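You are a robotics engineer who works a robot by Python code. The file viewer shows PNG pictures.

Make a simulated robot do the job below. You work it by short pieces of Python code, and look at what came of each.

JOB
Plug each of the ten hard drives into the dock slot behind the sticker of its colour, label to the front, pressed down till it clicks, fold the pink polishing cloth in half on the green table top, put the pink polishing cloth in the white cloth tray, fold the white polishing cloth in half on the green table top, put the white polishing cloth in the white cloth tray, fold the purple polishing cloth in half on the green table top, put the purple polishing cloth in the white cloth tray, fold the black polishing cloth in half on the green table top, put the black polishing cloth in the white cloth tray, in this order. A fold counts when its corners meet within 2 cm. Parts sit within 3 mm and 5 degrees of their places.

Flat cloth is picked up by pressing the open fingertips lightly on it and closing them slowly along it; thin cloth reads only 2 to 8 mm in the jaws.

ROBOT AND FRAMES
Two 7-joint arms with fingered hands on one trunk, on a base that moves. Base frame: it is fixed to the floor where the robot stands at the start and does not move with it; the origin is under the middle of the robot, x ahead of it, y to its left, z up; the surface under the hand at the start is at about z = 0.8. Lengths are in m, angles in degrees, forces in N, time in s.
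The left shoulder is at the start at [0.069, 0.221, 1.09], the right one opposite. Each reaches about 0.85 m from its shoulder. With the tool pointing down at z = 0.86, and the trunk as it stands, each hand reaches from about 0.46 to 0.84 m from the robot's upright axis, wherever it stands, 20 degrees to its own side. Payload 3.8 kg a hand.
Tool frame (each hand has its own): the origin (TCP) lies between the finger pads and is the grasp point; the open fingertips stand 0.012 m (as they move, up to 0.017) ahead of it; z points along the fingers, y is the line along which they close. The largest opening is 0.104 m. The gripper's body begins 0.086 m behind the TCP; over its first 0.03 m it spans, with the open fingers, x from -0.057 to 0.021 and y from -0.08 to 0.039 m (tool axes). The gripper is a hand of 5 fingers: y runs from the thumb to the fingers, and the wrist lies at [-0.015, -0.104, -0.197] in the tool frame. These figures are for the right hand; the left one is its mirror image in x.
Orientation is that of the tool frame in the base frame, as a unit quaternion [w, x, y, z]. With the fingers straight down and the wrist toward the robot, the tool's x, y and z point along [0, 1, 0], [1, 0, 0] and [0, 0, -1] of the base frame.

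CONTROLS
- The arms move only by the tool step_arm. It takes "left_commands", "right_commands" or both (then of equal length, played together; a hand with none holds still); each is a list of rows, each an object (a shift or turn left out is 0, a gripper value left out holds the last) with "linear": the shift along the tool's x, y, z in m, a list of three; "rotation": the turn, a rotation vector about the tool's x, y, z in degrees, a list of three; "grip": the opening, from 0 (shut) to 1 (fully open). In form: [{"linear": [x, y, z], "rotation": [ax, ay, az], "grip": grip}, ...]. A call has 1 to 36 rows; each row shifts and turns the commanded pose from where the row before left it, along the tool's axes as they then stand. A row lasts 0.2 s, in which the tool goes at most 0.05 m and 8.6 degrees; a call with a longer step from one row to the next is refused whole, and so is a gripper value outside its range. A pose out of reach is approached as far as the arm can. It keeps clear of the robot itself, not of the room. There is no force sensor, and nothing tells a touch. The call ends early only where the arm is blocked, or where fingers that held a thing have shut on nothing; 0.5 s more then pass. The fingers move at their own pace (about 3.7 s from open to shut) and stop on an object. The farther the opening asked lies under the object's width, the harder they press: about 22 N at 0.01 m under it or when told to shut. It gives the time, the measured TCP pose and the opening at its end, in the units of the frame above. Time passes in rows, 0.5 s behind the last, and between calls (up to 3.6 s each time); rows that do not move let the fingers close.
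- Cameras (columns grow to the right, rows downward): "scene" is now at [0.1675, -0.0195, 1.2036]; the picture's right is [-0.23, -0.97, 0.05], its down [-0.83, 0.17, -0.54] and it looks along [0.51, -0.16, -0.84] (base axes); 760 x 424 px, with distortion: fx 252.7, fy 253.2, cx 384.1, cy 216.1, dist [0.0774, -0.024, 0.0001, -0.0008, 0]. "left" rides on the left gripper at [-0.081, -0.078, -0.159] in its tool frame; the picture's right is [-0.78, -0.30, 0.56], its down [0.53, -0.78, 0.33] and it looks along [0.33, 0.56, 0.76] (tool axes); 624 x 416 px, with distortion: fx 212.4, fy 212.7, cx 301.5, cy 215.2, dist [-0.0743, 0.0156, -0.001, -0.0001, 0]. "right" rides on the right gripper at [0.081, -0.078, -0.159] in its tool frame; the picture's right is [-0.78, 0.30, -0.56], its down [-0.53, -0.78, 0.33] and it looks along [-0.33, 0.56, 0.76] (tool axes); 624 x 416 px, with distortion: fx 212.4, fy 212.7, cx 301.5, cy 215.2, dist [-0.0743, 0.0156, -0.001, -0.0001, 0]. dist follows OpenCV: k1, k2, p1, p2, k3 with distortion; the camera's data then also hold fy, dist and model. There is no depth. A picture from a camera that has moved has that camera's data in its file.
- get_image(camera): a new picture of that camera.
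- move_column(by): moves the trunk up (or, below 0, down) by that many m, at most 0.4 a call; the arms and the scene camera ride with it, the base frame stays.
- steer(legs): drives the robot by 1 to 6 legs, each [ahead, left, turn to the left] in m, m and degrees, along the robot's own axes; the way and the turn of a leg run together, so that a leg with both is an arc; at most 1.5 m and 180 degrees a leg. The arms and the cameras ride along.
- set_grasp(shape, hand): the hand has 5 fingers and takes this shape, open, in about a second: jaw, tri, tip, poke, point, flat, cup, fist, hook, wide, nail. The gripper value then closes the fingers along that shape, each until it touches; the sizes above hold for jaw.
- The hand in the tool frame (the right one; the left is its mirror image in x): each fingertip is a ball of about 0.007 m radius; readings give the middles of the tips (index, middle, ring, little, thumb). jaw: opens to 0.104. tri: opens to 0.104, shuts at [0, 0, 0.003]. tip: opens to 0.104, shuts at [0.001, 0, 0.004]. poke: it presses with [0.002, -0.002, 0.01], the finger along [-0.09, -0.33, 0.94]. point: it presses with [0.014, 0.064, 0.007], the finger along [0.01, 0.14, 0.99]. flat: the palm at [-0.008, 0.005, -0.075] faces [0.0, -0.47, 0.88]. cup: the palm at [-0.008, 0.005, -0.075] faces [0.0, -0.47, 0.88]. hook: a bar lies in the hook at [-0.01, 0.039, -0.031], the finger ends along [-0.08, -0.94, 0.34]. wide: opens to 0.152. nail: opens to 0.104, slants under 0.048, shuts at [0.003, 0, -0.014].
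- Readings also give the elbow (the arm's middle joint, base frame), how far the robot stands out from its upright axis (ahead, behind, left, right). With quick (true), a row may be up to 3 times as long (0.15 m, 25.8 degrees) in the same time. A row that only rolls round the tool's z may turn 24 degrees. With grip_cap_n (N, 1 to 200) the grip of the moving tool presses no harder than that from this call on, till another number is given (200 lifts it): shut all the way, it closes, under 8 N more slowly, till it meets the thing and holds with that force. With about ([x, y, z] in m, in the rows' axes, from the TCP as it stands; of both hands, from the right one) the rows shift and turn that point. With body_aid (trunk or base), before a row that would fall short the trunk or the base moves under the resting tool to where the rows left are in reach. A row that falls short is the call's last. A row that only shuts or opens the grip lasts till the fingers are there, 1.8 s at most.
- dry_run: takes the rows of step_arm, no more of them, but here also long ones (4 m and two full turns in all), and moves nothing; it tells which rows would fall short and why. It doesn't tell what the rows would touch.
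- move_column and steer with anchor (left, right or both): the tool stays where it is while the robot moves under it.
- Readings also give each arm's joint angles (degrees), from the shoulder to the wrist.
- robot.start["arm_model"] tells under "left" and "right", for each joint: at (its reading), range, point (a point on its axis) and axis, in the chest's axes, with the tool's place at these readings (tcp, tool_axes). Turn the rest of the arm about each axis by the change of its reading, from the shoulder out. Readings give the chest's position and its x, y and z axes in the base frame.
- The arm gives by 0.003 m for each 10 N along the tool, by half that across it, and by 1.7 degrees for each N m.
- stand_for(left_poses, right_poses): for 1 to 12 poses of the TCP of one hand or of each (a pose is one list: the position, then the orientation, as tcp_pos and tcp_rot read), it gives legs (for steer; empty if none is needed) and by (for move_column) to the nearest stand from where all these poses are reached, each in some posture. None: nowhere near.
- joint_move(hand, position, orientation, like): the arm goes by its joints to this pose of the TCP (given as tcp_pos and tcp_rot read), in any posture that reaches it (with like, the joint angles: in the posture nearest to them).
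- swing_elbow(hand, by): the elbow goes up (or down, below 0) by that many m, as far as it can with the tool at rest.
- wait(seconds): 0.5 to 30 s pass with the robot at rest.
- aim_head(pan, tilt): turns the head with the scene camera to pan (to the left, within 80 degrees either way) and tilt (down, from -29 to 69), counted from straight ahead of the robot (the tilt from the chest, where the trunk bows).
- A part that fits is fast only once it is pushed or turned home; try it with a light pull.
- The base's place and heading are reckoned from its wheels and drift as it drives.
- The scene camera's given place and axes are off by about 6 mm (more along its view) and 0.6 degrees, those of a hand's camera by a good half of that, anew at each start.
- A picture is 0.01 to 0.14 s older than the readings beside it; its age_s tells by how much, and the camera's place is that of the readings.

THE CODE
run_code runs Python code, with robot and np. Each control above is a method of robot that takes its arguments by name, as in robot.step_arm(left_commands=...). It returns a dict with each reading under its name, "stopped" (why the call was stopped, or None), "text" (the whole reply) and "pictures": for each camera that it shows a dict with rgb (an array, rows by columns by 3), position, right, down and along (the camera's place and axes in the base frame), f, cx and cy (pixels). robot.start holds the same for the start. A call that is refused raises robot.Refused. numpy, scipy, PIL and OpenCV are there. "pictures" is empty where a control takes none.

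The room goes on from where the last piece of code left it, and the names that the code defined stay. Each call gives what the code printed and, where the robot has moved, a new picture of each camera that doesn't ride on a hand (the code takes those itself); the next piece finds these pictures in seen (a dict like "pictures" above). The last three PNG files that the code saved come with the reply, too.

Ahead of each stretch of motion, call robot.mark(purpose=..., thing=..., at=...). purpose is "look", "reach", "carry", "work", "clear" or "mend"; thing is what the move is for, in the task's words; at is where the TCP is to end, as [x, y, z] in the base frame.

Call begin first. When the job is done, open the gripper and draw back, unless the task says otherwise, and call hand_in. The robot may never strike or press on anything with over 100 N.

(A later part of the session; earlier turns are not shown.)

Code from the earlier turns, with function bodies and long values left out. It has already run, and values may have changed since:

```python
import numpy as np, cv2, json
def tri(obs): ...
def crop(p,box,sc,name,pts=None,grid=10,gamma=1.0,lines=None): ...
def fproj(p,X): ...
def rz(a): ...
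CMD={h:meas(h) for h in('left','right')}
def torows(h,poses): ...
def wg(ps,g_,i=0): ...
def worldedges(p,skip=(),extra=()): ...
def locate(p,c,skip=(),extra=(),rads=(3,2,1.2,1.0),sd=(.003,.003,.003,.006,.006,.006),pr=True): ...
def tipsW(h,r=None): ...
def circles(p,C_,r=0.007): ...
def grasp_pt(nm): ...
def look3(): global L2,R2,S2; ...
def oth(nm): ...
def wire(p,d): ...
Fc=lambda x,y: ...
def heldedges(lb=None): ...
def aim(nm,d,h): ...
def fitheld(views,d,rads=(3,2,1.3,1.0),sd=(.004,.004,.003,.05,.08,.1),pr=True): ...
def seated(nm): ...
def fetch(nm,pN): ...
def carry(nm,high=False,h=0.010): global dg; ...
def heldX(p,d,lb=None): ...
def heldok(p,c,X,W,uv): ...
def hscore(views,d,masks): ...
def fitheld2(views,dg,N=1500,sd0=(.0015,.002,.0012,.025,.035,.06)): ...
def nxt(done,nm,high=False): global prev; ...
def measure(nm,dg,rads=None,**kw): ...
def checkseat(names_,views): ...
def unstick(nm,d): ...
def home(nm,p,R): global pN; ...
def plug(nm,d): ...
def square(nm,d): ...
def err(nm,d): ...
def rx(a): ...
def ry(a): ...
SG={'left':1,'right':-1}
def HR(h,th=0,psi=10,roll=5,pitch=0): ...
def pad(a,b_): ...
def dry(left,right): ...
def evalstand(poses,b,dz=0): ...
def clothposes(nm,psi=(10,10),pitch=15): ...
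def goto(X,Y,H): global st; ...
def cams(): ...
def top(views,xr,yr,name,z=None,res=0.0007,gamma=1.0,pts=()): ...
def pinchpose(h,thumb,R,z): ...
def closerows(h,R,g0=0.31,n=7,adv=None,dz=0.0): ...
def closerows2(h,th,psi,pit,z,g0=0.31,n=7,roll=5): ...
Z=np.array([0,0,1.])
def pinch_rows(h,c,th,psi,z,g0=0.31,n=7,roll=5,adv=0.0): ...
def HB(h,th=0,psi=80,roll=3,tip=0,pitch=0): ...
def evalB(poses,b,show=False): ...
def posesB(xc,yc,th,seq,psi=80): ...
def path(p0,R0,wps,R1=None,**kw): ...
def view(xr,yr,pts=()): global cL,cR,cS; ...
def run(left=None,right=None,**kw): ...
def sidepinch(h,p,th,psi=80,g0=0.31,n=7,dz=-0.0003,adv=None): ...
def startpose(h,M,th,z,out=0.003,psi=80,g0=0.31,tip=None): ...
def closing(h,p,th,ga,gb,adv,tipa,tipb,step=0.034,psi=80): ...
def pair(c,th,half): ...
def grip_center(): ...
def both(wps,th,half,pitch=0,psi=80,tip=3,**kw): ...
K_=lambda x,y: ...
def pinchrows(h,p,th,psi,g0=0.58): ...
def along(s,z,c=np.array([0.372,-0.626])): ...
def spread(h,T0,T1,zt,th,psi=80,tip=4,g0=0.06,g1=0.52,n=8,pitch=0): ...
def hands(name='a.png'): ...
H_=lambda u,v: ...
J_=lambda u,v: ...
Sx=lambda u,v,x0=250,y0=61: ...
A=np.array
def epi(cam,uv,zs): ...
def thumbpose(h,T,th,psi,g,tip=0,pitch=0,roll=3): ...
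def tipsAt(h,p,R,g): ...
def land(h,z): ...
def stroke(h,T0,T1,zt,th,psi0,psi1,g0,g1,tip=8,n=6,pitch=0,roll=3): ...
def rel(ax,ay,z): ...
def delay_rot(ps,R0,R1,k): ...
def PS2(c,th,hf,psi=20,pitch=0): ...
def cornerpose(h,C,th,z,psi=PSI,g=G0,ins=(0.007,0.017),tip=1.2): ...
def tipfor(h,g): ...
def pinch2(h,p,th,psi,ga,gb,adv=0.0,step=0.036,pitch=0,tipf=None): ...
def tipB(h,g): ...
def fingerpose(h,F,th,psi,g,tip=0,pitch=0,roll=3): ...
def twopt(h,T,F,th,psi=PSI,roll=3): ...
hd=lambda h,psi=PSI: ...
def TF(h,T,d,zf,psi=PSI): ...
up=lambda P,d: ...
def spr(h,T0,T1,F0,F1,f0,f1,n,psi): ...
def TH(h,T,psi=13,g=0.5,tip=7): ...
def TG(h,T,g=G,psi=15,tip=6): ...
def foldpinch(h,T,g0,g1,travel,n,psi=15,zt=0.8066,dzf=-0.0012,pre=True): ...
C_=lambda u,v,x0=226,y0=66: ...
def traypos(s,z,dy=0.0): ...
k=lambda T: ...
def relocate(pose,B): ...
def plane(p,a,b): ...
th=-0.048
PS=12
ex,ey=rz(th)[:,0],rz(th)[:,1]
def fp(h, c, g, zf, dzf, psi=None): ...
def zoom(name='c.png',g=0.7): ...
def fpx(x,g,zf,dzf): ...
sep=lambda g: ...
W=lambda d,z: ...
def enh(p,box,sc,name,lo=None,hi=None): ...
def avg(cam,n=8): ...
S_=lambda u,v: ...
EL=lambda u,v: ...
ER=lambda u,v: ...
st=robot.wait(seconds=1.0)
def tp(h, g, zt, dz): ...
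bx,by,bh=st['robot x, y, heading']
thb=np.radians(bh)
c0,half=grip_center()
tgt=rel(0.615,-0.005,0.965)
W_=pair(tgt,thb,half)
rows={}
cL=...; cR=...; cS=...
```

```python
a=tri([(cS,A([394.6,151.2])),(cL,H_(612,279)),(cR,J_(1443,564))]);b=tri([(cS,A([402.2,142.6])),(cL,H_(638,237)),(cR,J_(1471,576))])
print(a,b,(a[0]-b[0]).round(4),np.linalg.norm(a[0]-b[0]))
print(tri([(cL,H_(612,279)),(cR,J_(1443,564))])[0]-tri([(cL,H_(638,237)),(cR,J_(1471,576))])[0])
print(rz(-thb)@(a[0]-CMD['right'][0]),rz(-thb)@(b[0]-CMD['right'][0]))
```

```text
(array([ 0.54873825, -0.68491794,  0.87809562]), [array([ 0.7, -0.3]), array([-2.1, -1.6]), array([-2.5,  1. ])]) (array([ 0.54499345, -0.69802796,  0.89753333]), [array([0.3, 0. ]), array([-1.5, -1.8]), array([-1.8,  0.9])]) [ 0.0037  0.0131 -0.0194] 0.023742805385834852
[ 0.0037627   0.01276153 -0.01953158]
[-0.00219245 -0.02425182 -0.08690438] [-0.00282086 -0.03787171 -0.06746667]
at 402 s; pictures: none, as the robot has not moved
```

```python
c0,half=grip_center();th=-0.048
def sweep(wps,th0,th1,half,psi0,psi1,nrot,**kw):
    c0,_=grip_center();ps=path(c0,np.eye(3),[A(w) for w in wps],**kw);out={h:[] for h in SG}
    for i,q in enumerate(ps):
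        f=min(1,(i+1)/nrot);t=th0+(th1-th0)*f;P=pair(q[0],t,half)
        for h in SG:out[h].append((P[h],HB(h,t,psi0+(psi1-psi0)*f,tip=0)))
    return out
o=sweep([[0.618,-0.632,0.930],[0.608,-0.633,0.902],[0.578,-0.632,0.876],[0.545,-0.630,0.848],[0.517,-0.629,0.826],[0.504,-0.628,0.8175]],thb,th,half,PS+2,PS,5,v=0.11)
print(len(o['left']),[q[0].round(3).tolist() for q in o['right']])
robot.mark(purpose='mend',thing='purple polishing cloth',at=[float(v) for v in o['right'][-1][0]])
if dry(o['left'],o['right']):
    r=run(o['left'],o['right'])
    c0,half=grip_center()
    seq=[(-0.002,0.8145,0.05),(-0.005,0.8145,0.11),(-0.008,0.816,0.17),(-0.011,0.820,0.23),(-0.012,0.830,0.28),(-0.012,0.846,0.33),(-0.010,0.856,0.38)]
    o={h:[] for h in SG}
    for s,z,g in seq:
        P=pair(W(s,z),th,half)
        for h in SG:o[h].append((P[h],HB(h,th,PS,tip=0),g))
    r=run(o['left'],o['right'])
    view((0.42,0.66),(-0.80,-0.48));hands()
    top([cL,cR],(0.44,0.64),(-0.80,-0.48),'b.png',res=0.00035,gamma=0.6)
```

```text
12 [[0.566, -0.673, 0.96], [0.58, -0.69, 0.951], [0.593, -0.707, 0.941], [0.605, -0.723, 0.93], [0.606, -0.73, 0.91], [0.593, -0.73, 0.893], [0.577, -0.729, 0.879], [0.56, -0.728, 0.865], [0.544, -0.728, 0.851], [0.527, -0.727, 0.838], [0.51, -0.726, 0.825], [0.499, -0.725, 0.818]]
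every row is in reach
left t 405.4 at [ 0.5087 -0.5296  0.8188] meas-cmd mm [0.  1.1 1.3] deg [-0.   0.   0.3] open 0.0 q [98.2, 32.2, -98.0, 108.3, 46.8, -72.2, 85.3]
right t 405.4 at [ 0.4993 -0.7239  0.8196] meas-cmd mm [-0.   1.4  2.1] deg [ 0.   0.  -0.1] open 0.0059 q [86.6, 59.0, -83.3, 105.6, 65.1, -51.4, 31.1]
left t 407.2 at [ 0.4992 -0.5289  0.8572] meas-cmd mm [0.5 1.3 1.2] deg [0.1 0.1 0.1] open 0.0376 q [101.7, 33.0, -95.8, 111.2, 51.2, -75.5, 84.5]
right t 407.2 at [ 0.4888 -0.7237  0.8568] meas-cmd mm [-0.5  1.1  0.8] deg [-0.   0.2 -0.1] open 0.038 q [89.3, 61.1, -81.1, 109.0, 68.4, -55.8, 30.8]
at 407 s; pictures: scene, c.png, a.png, b.png
```

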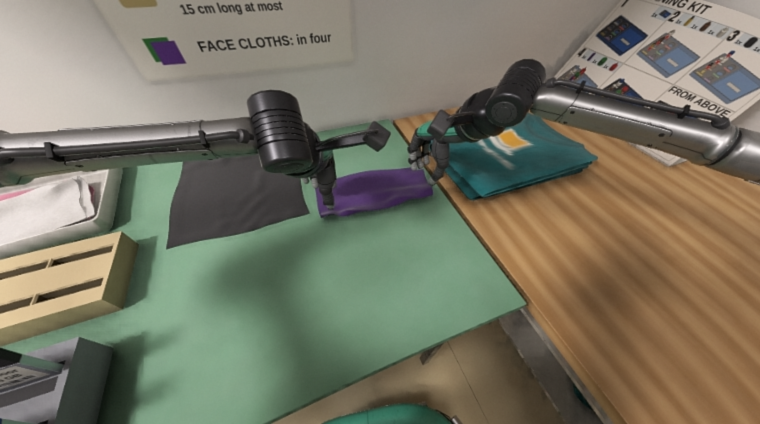

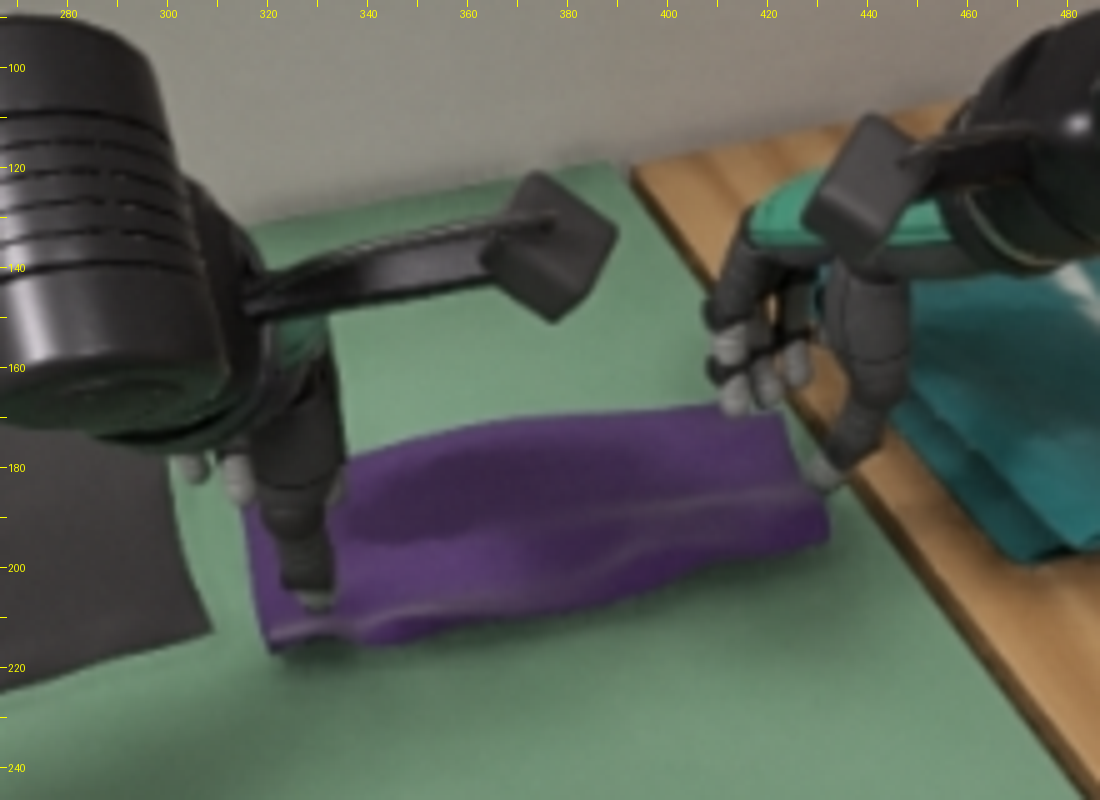

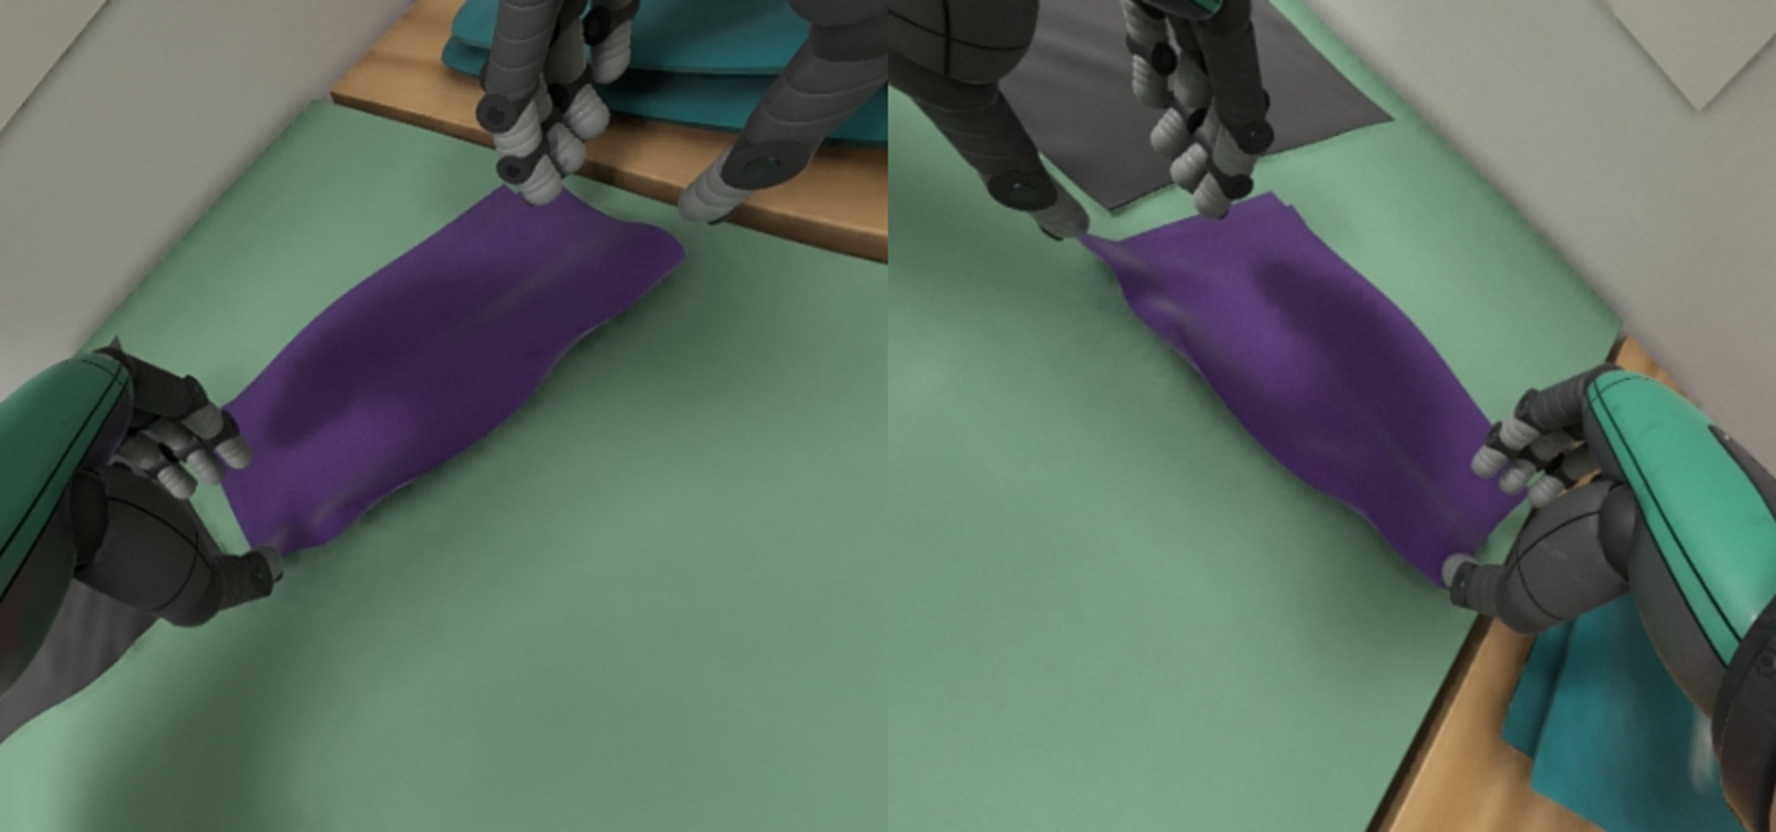

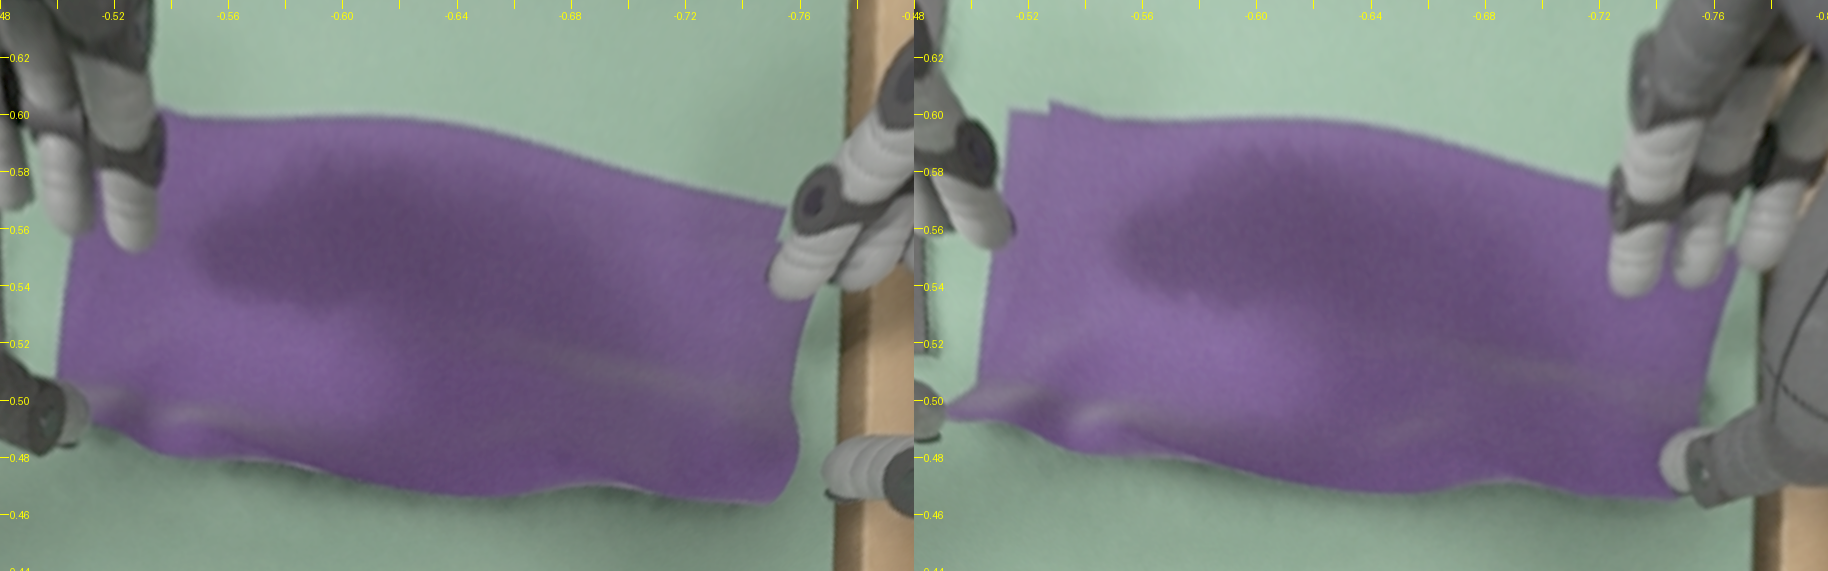

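```python
K=lambda h,T,g=0.40,tip=7:TG(h,T,g=g,psi=12,tip=tip)
T0={'left':[0.590,-0.540],'right':[0.541,-0.755]}
rows={}
for h in SG:
    P=K(h,T0[h]+[0.835]);rows[h]=wg(path(*CMD[h],[P[0]],P[1],n=5),0.40)
robot.mark(purpose='mend',thing='purple polishing cloth',at=[float(v) for v in rows['right'][-1][0]])
r=run(rows['left'],rows['right'])
view((0.42,0.66),(-0.80,-0.48));hands()
top([cL,cR],(0.44,0.64),(-0.80,-0.48),'b.png',res=0.00035,gamma=0.6)
```

```text
left t 408.6 at [ 0.6178 -0.5459  0.8435] meas-cmd mm [0.5 1.1 2. ] deg [-0.   0.1  0.1] open 0.0415 q [98.8, 26.7, -96.3, 88.4, 45.9, -61.9, 75.0]
right t 408.6 at [ 0.5689 -0.7494  0.8428] meas-cmd mm [0.  1.2 1.3] deg [-0.3  0.1  0.2] open 0.0411 q [88.3, 53.0, -82.3, 91.7, 69.3, -44.4, 21.9]
at 409 s; pictures: scene, c.png, a.png, b.png
```

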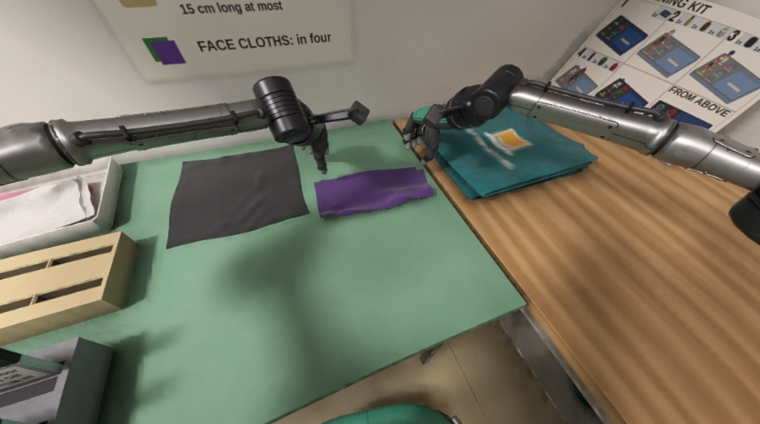

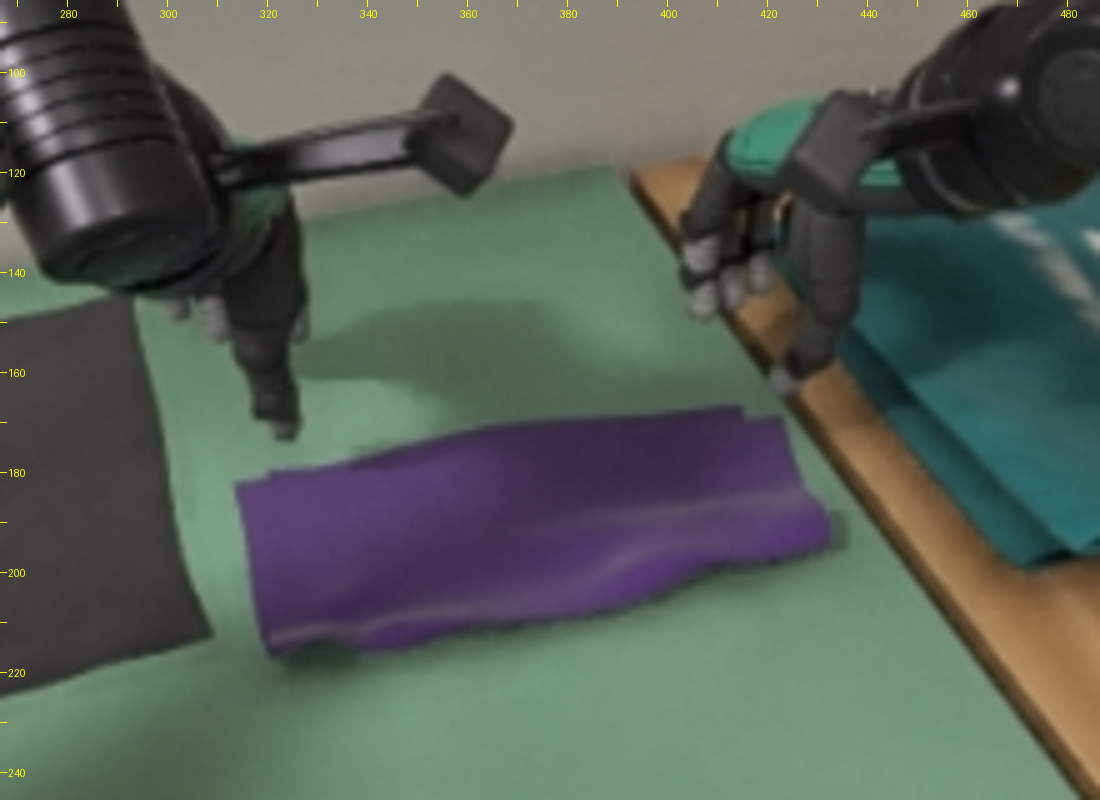

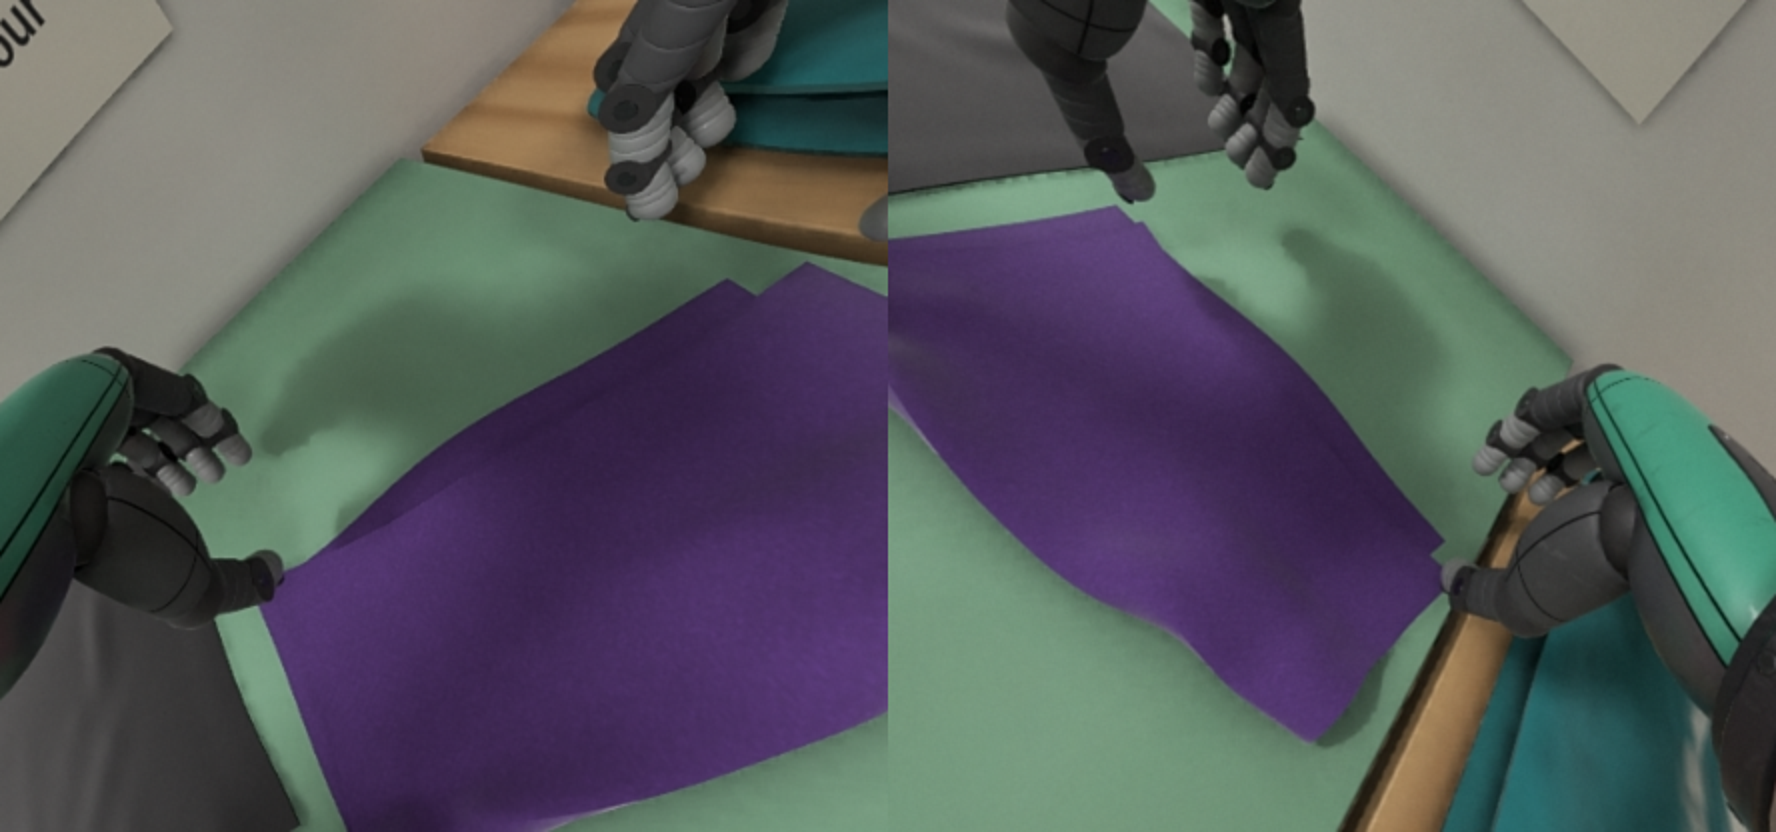

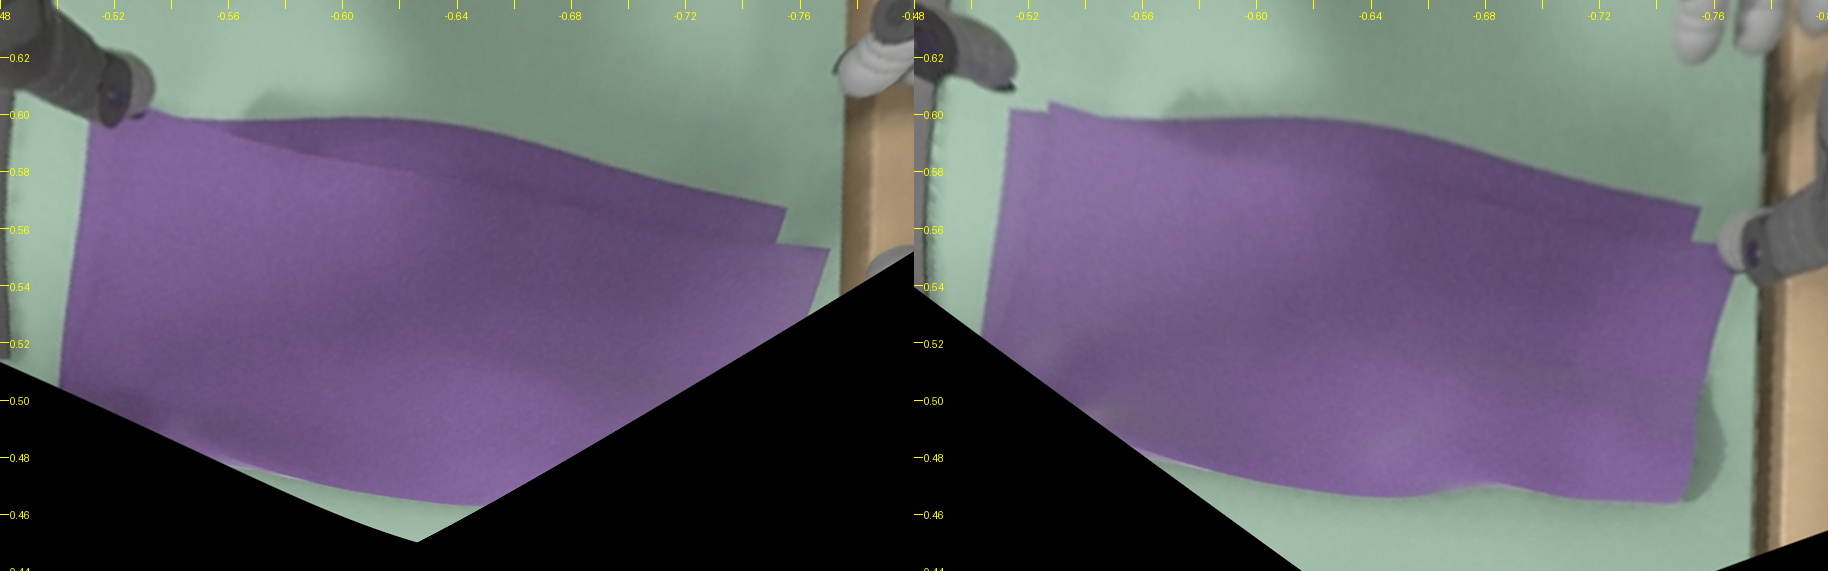

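```python
T0={'left':A([0.590,-0.541]),'right':A([0.543,-0.742])};DV={'left':A([-0.002,0.016]),'right':A([0.015,0.016])};ZP={'left':0.8053,'right':0.8046}
rows={}
for h in SG:
    rows[h]=[K(h,list(T0[h])+[z]) for z in (0.820,0.810,ZP[h])]+[K(h,list(T0[h]+DV[h]*f)+[ZP[h]]) for f in (0.2,0.4,0.6,0.8,1)]
robot.mark(purpose='mend',thing='purple polishing cloth',at=[float(v) for v in rows['right'][-1][0]])
r=run(rows['left'],rows['right'])
for h in SG:print(h,tipsW(h).round(4).tolist())
view((0.42,0.66),(-0.80,-0.48));hands()
top([cL,cR],(0.44,0.64),(-0.80,-0.48),'b.png',res=0.00035,gamma=0.6)
```

```text
left t 410.4 at [ 0.6149 -0.5314  0.8141] meas-cmd mm [-0.4  0.6  2.3] deg [-0.1  0.   0.2] open 0.0421 q [96.8, 28.9, -98.4, 90.1, 42.7, -59.5, 77.5]
right t 410.4 at [ 0.5848 -0.7211  0.8133] meas-cmd mm [-1.1  0.5  2.2] deg [-0.1 -0.   0.2] open 0.0414 q [85.7, 47.3, -82.8, 88.1, 64.3, -42.6, 25.9]
left [[0.6409, -0.5443, 0.8139], [0.6445, -0.5285, 0.8129], [0.6483, -0.5121, 0.8159], [0.6533, -0.4977, 0.8275], [0.5886, -0.5248, 0.8078]]
right [[0.6107, -0.711, 0.8128], [0.6146, -0.7278, 0.8124], [0.6167, -0.7438, 0.8143], [0.6207, -0.7593, 0.8261], [0.558, -0.7254, 0.8074]]
at 411 s; pictures: scene, c.png, a.png, b.png
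```

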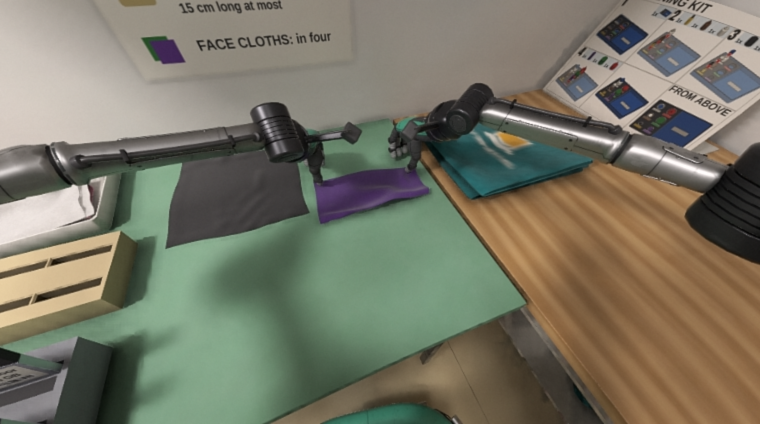

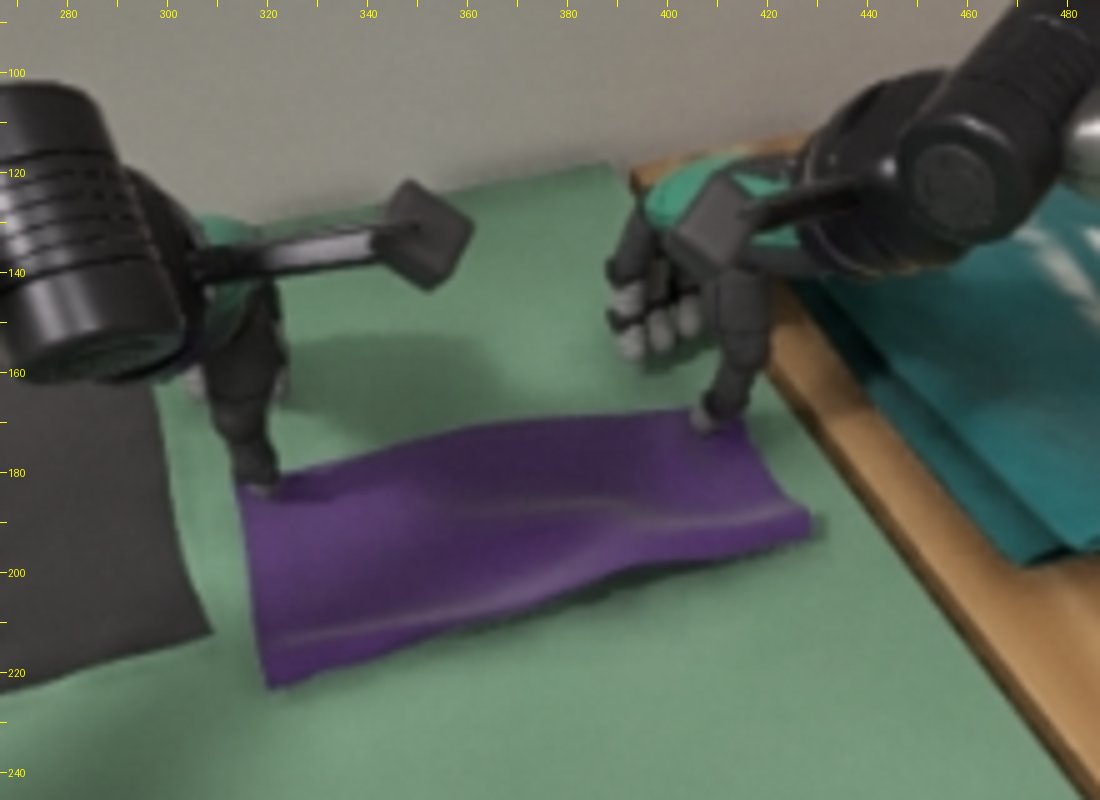

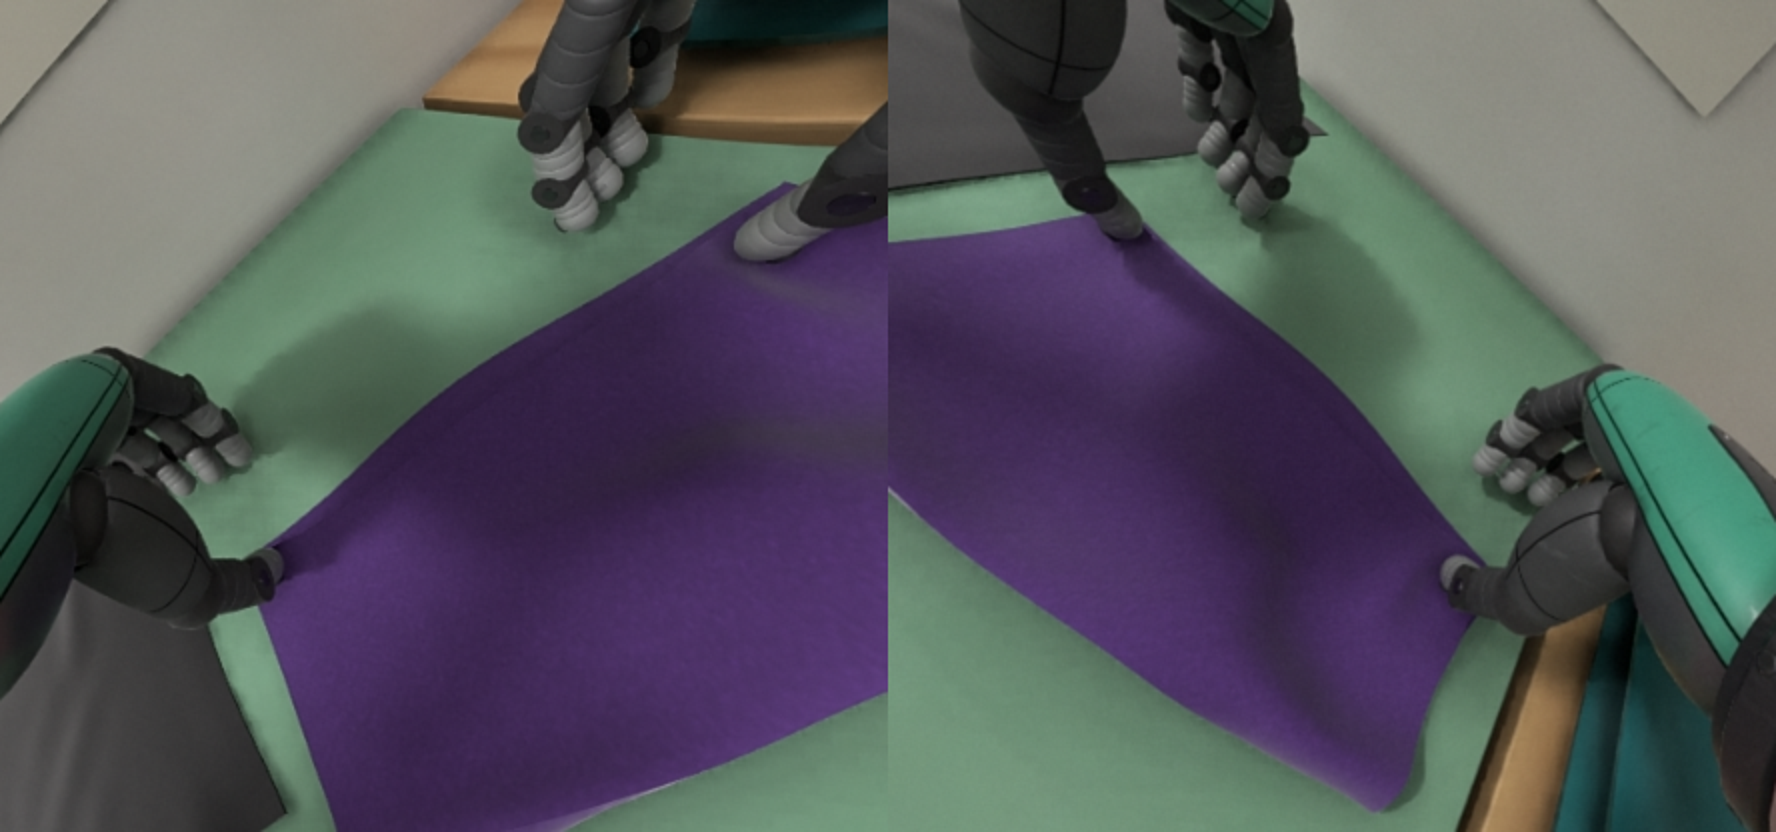

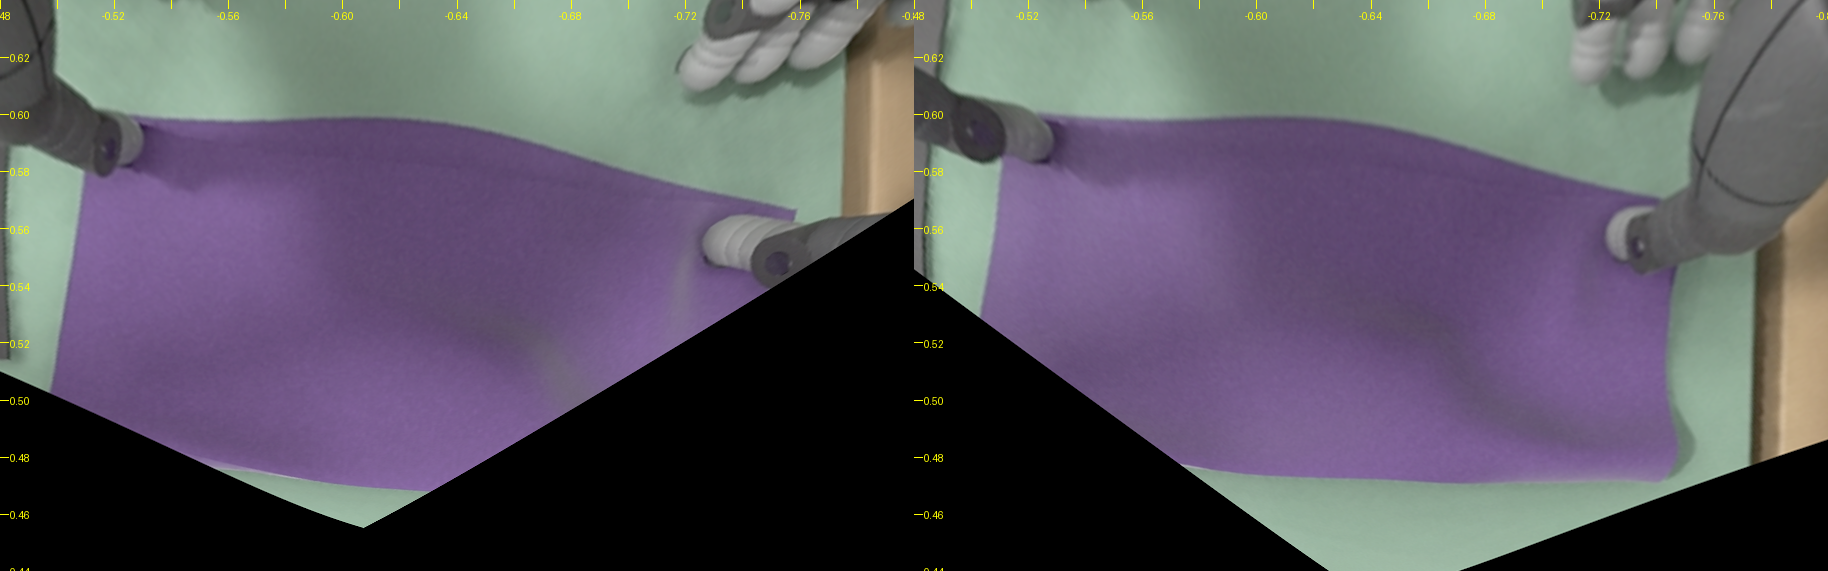

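```python
rows={}
FX={'left':0.516,'right':0.520};FY={'left':-0.530,'right':-0.722}
for h in SG:
    p,R=CMD[h];P=tp(h,0.50,0.842,0.003)
    rows[h]=[(p+Z*0.008,R,0.40)]+wg(path(p+Z*0.008,R,[p+Z*0.035-ex*0.015,P[0]],P[1],n=5),0.50,1)
robot.mark(purpose='reach',thing='purple polishing cloth',at=[float(v) for v in rows['right'][-1][0]])
r=run(rows['left'],rows['right'])
view((0.42,0.66),(-0.80,-0.48));hands()
top([cL,cR],(0.44,0.64),(-0.80,-0.48),'b.png',res=0.00035,gamma=0.6)
```

```text
left t 412.5 at [ 0.4842 -0.5199  0.8485] meas-cmd mm [0.7 1.3 1.5] deg [-0.  -0.1 -0.2] open 0.0515 q [100.7, 35.5, -97.6, 117.6, 44.5, -76.4, 89.3]
right t 412.5 at [ 0.4868 -0.7263  0.8475] meas-cmd mm [0.  1.3 0.5] deg [ 0.2 -0.1 -0.1] open 0.0516 q [88.1, 64.0, -82.7, 111.7, 64.4, -50.2, 33.0]
at 413 s; pictures: scene, c.png, a.png, b.png
```

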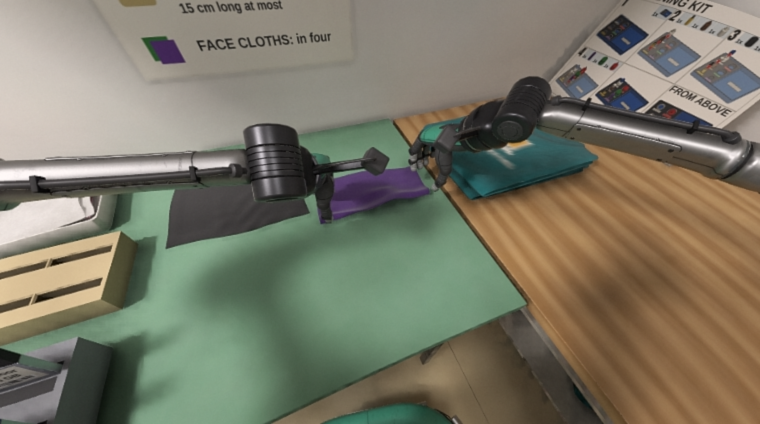

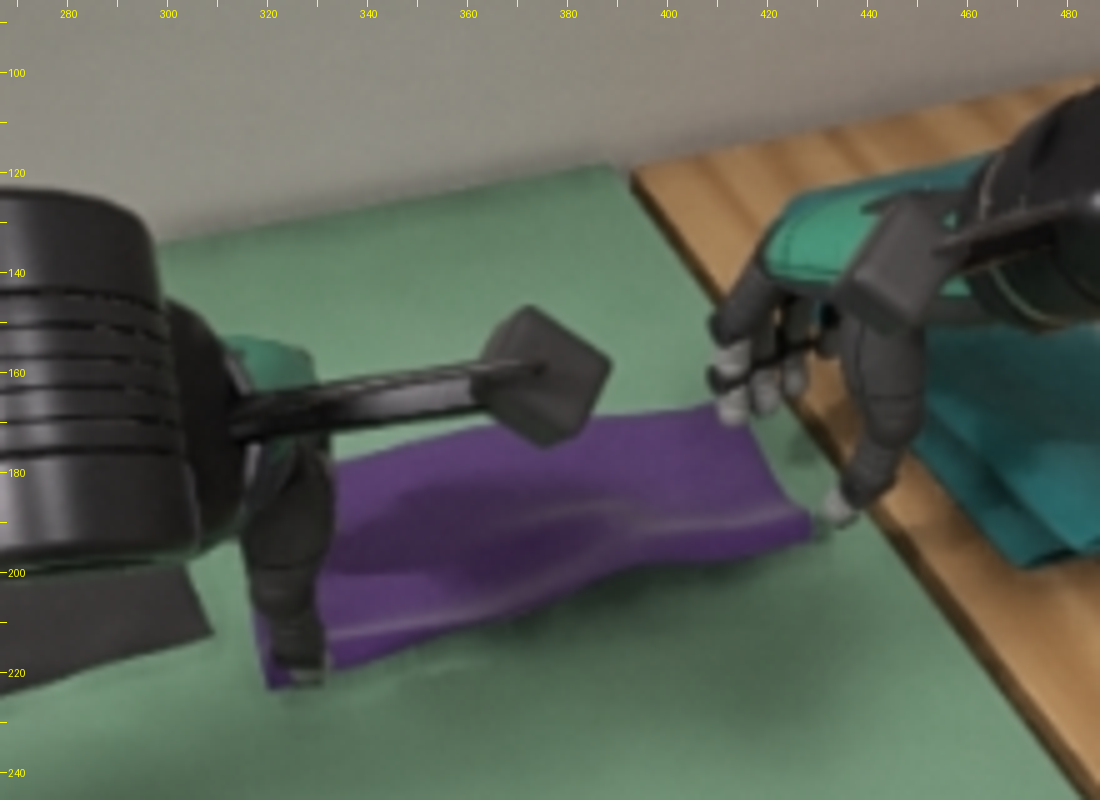

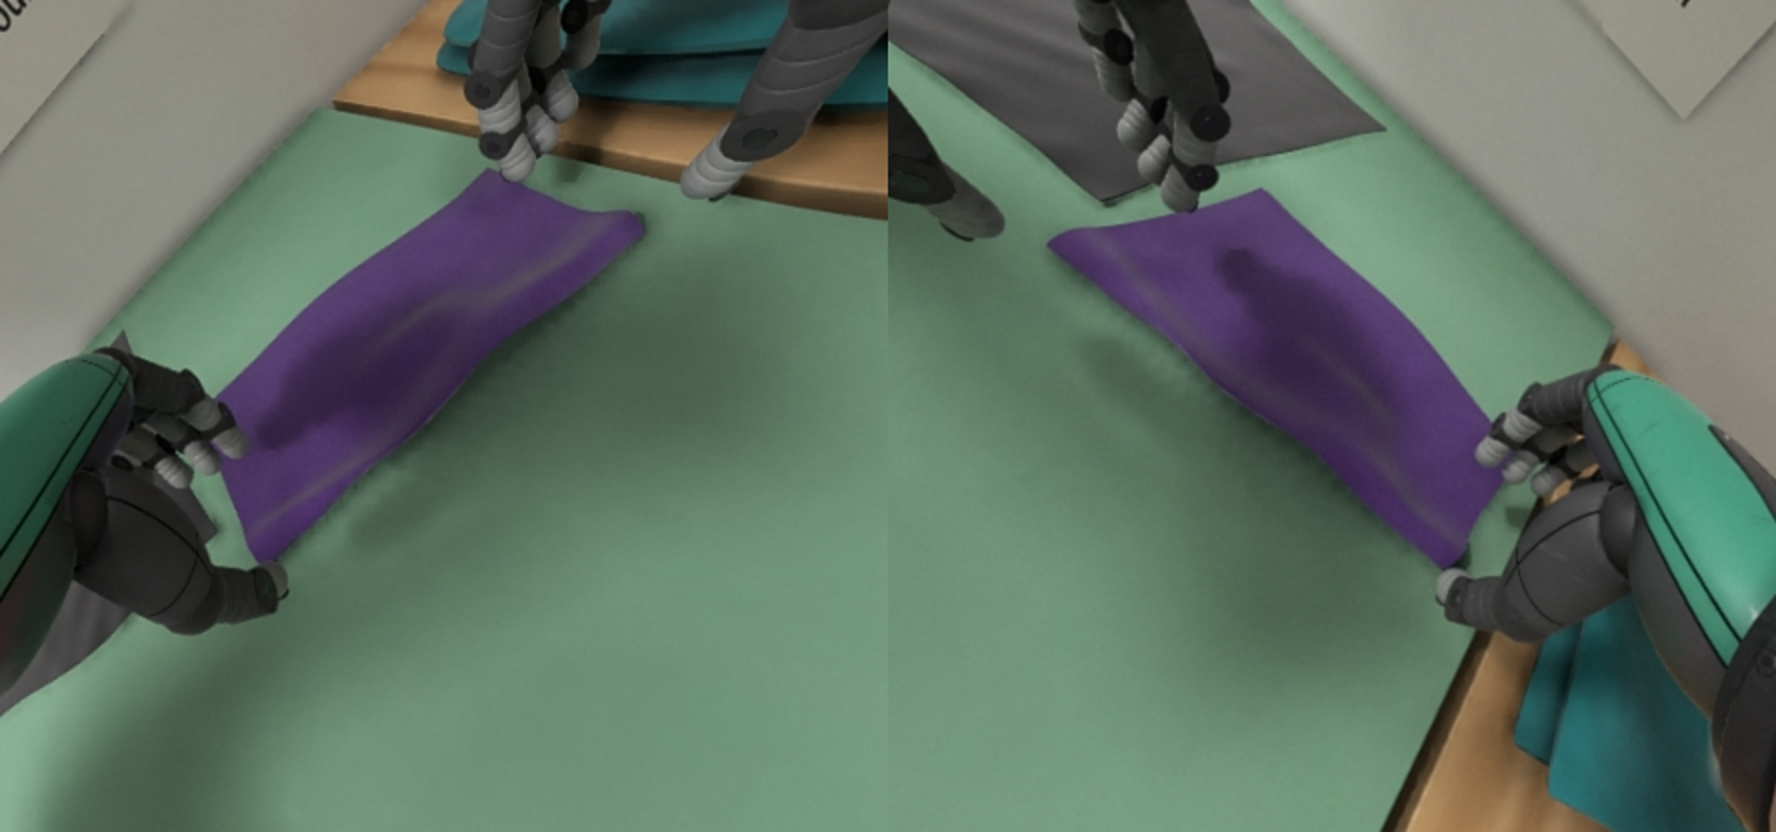

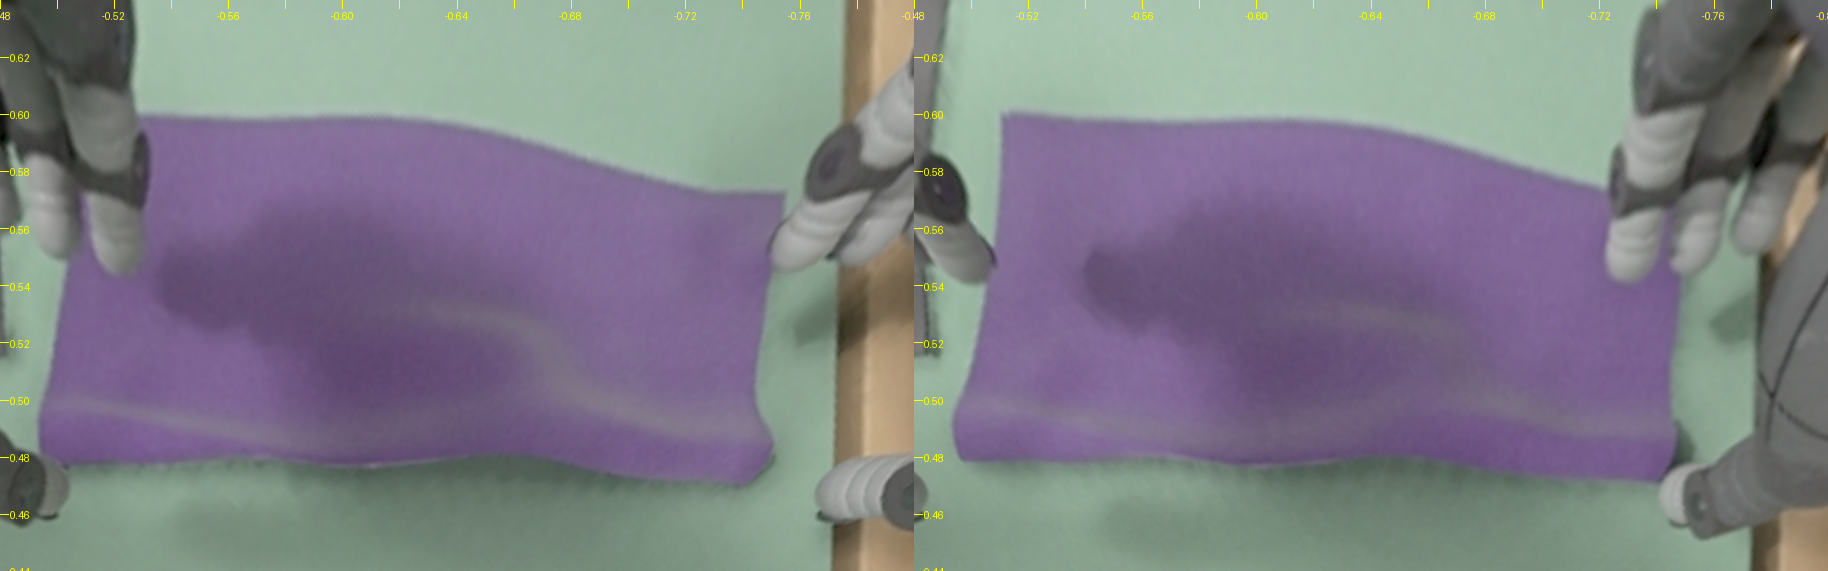

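```python
st=robot.wait(seconds=1.0)
FX={'left':0.523,'right':0.533};FY={'left':-0.533,'right':-0.718};ZTH={'left':0.8050,'right':0.8043};G0_={'left':0.43,'right':0.57}
rows={}
for h in SG:
    g0=G0_[h]
    rows[h]=[tp(h,(g0+0.5)/2,0.829,0.001),tp(h,g0,0.817,0.0),tp(h,g0,0.8085,-0.0003),tp(h,g0,ZTH[h],-0.0003)]
robot.mark(purpose='reach',thing='purple polishing cloth',at=[0.525,-0.718,0.81])
r=run(rows['left'],rows['right'])
for h in SG:print(h,tipsW(h).round(4).tolist())
def tq(h,g):
    p,R,_=tp(h,g,ZTH[h],0.0);R0=CMD[h][1];F=A([FX[h],FY[h],0]);q=F-R0@A([0,g*0.052+0.0075,0.004]);q[2]=CMD[h][0][2];return (q,R0,g)
rows={h:[tq(h,g) for g in np.linspace(G0_[h],0.2,10)[1:]] for h in SG}
r=run(rows['left'],rows['right'])
for h in SG:print(h,tipsW(h).round(4).tolist())
view((0.42,0.66),(-0.80,-0.48));zoom()
```

```text
left t 414.8 at [ 0.4941 -0.5243  0.8108] meas-cmd mm [-0.   0.9  2.5] deg [-0.1 -0.1 -0.2] open 0.044 q [96.8, 33.5, -98.7, 111.7, 43.5, -72.8, 87.6]
right t 414.8 at [ 0.4961 -0.7231  0.81  ] meas-cmd mm [-0.2  1.1  2.4] deg [-0.  -0.3  0.1] open 0.0572 q [85.3, 59.5, -84.0, 106.2, 63.0, -49.4, 32.1]
left [[0.5203, -0.5378, 0.8078], [0.5257, -0.522, 0.8062], [0.53, -0.5054, 0.81], [0.5361, -0.4917, 0.8212], [0.4651, -0.517, 0.8077]]
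right [[0.5308, -0.7112, 0.8072], [0.5332, -0.7269, 0.8055], [0.5369, -0.7444, 0.8079], [0.5414, -0.76, 0.8201], [0.4599, -0.7292, 0.8064]]
left t 417.1 at [ 0.5056 -0.5273  0.8103] meas-cmd mm [-0.1  0.9  2. ] deg [-0.1  0.  -0.2] open 0.0183 q [96.6, 32.8, -98.3, 109.2, 44.2, -71.6, 85.9]
right t 417.1 at [ 0.5142 -0.7203  0.8092] meas-cmd mm [-1.1  0.8  1.6] deg [-0.   0.   0.1] open 0.0185 q [85.6, 55.9, -83.6, 101.9, 64.1, -49.9, 30.7]
left [[0.5161, -0.5373, 0.8078], [0.5259, -0.5216, 0.807], [0.5251, -0.5043, 0.81], [0.5306, -0.4901, 0.821], [0.4966, -0.5256, 0.8089]]
right [[0.5274, -0.7135, 0.8069], [0.5306, -0.7288, 0.8067], [0.5304, -0.7459, 0.8068], [0.5352, -0.7614, 0.819], [0.5057, -0.7213, 0.8077]]
at 417 s; pictures: scene, a.png, b.png, c.png
```

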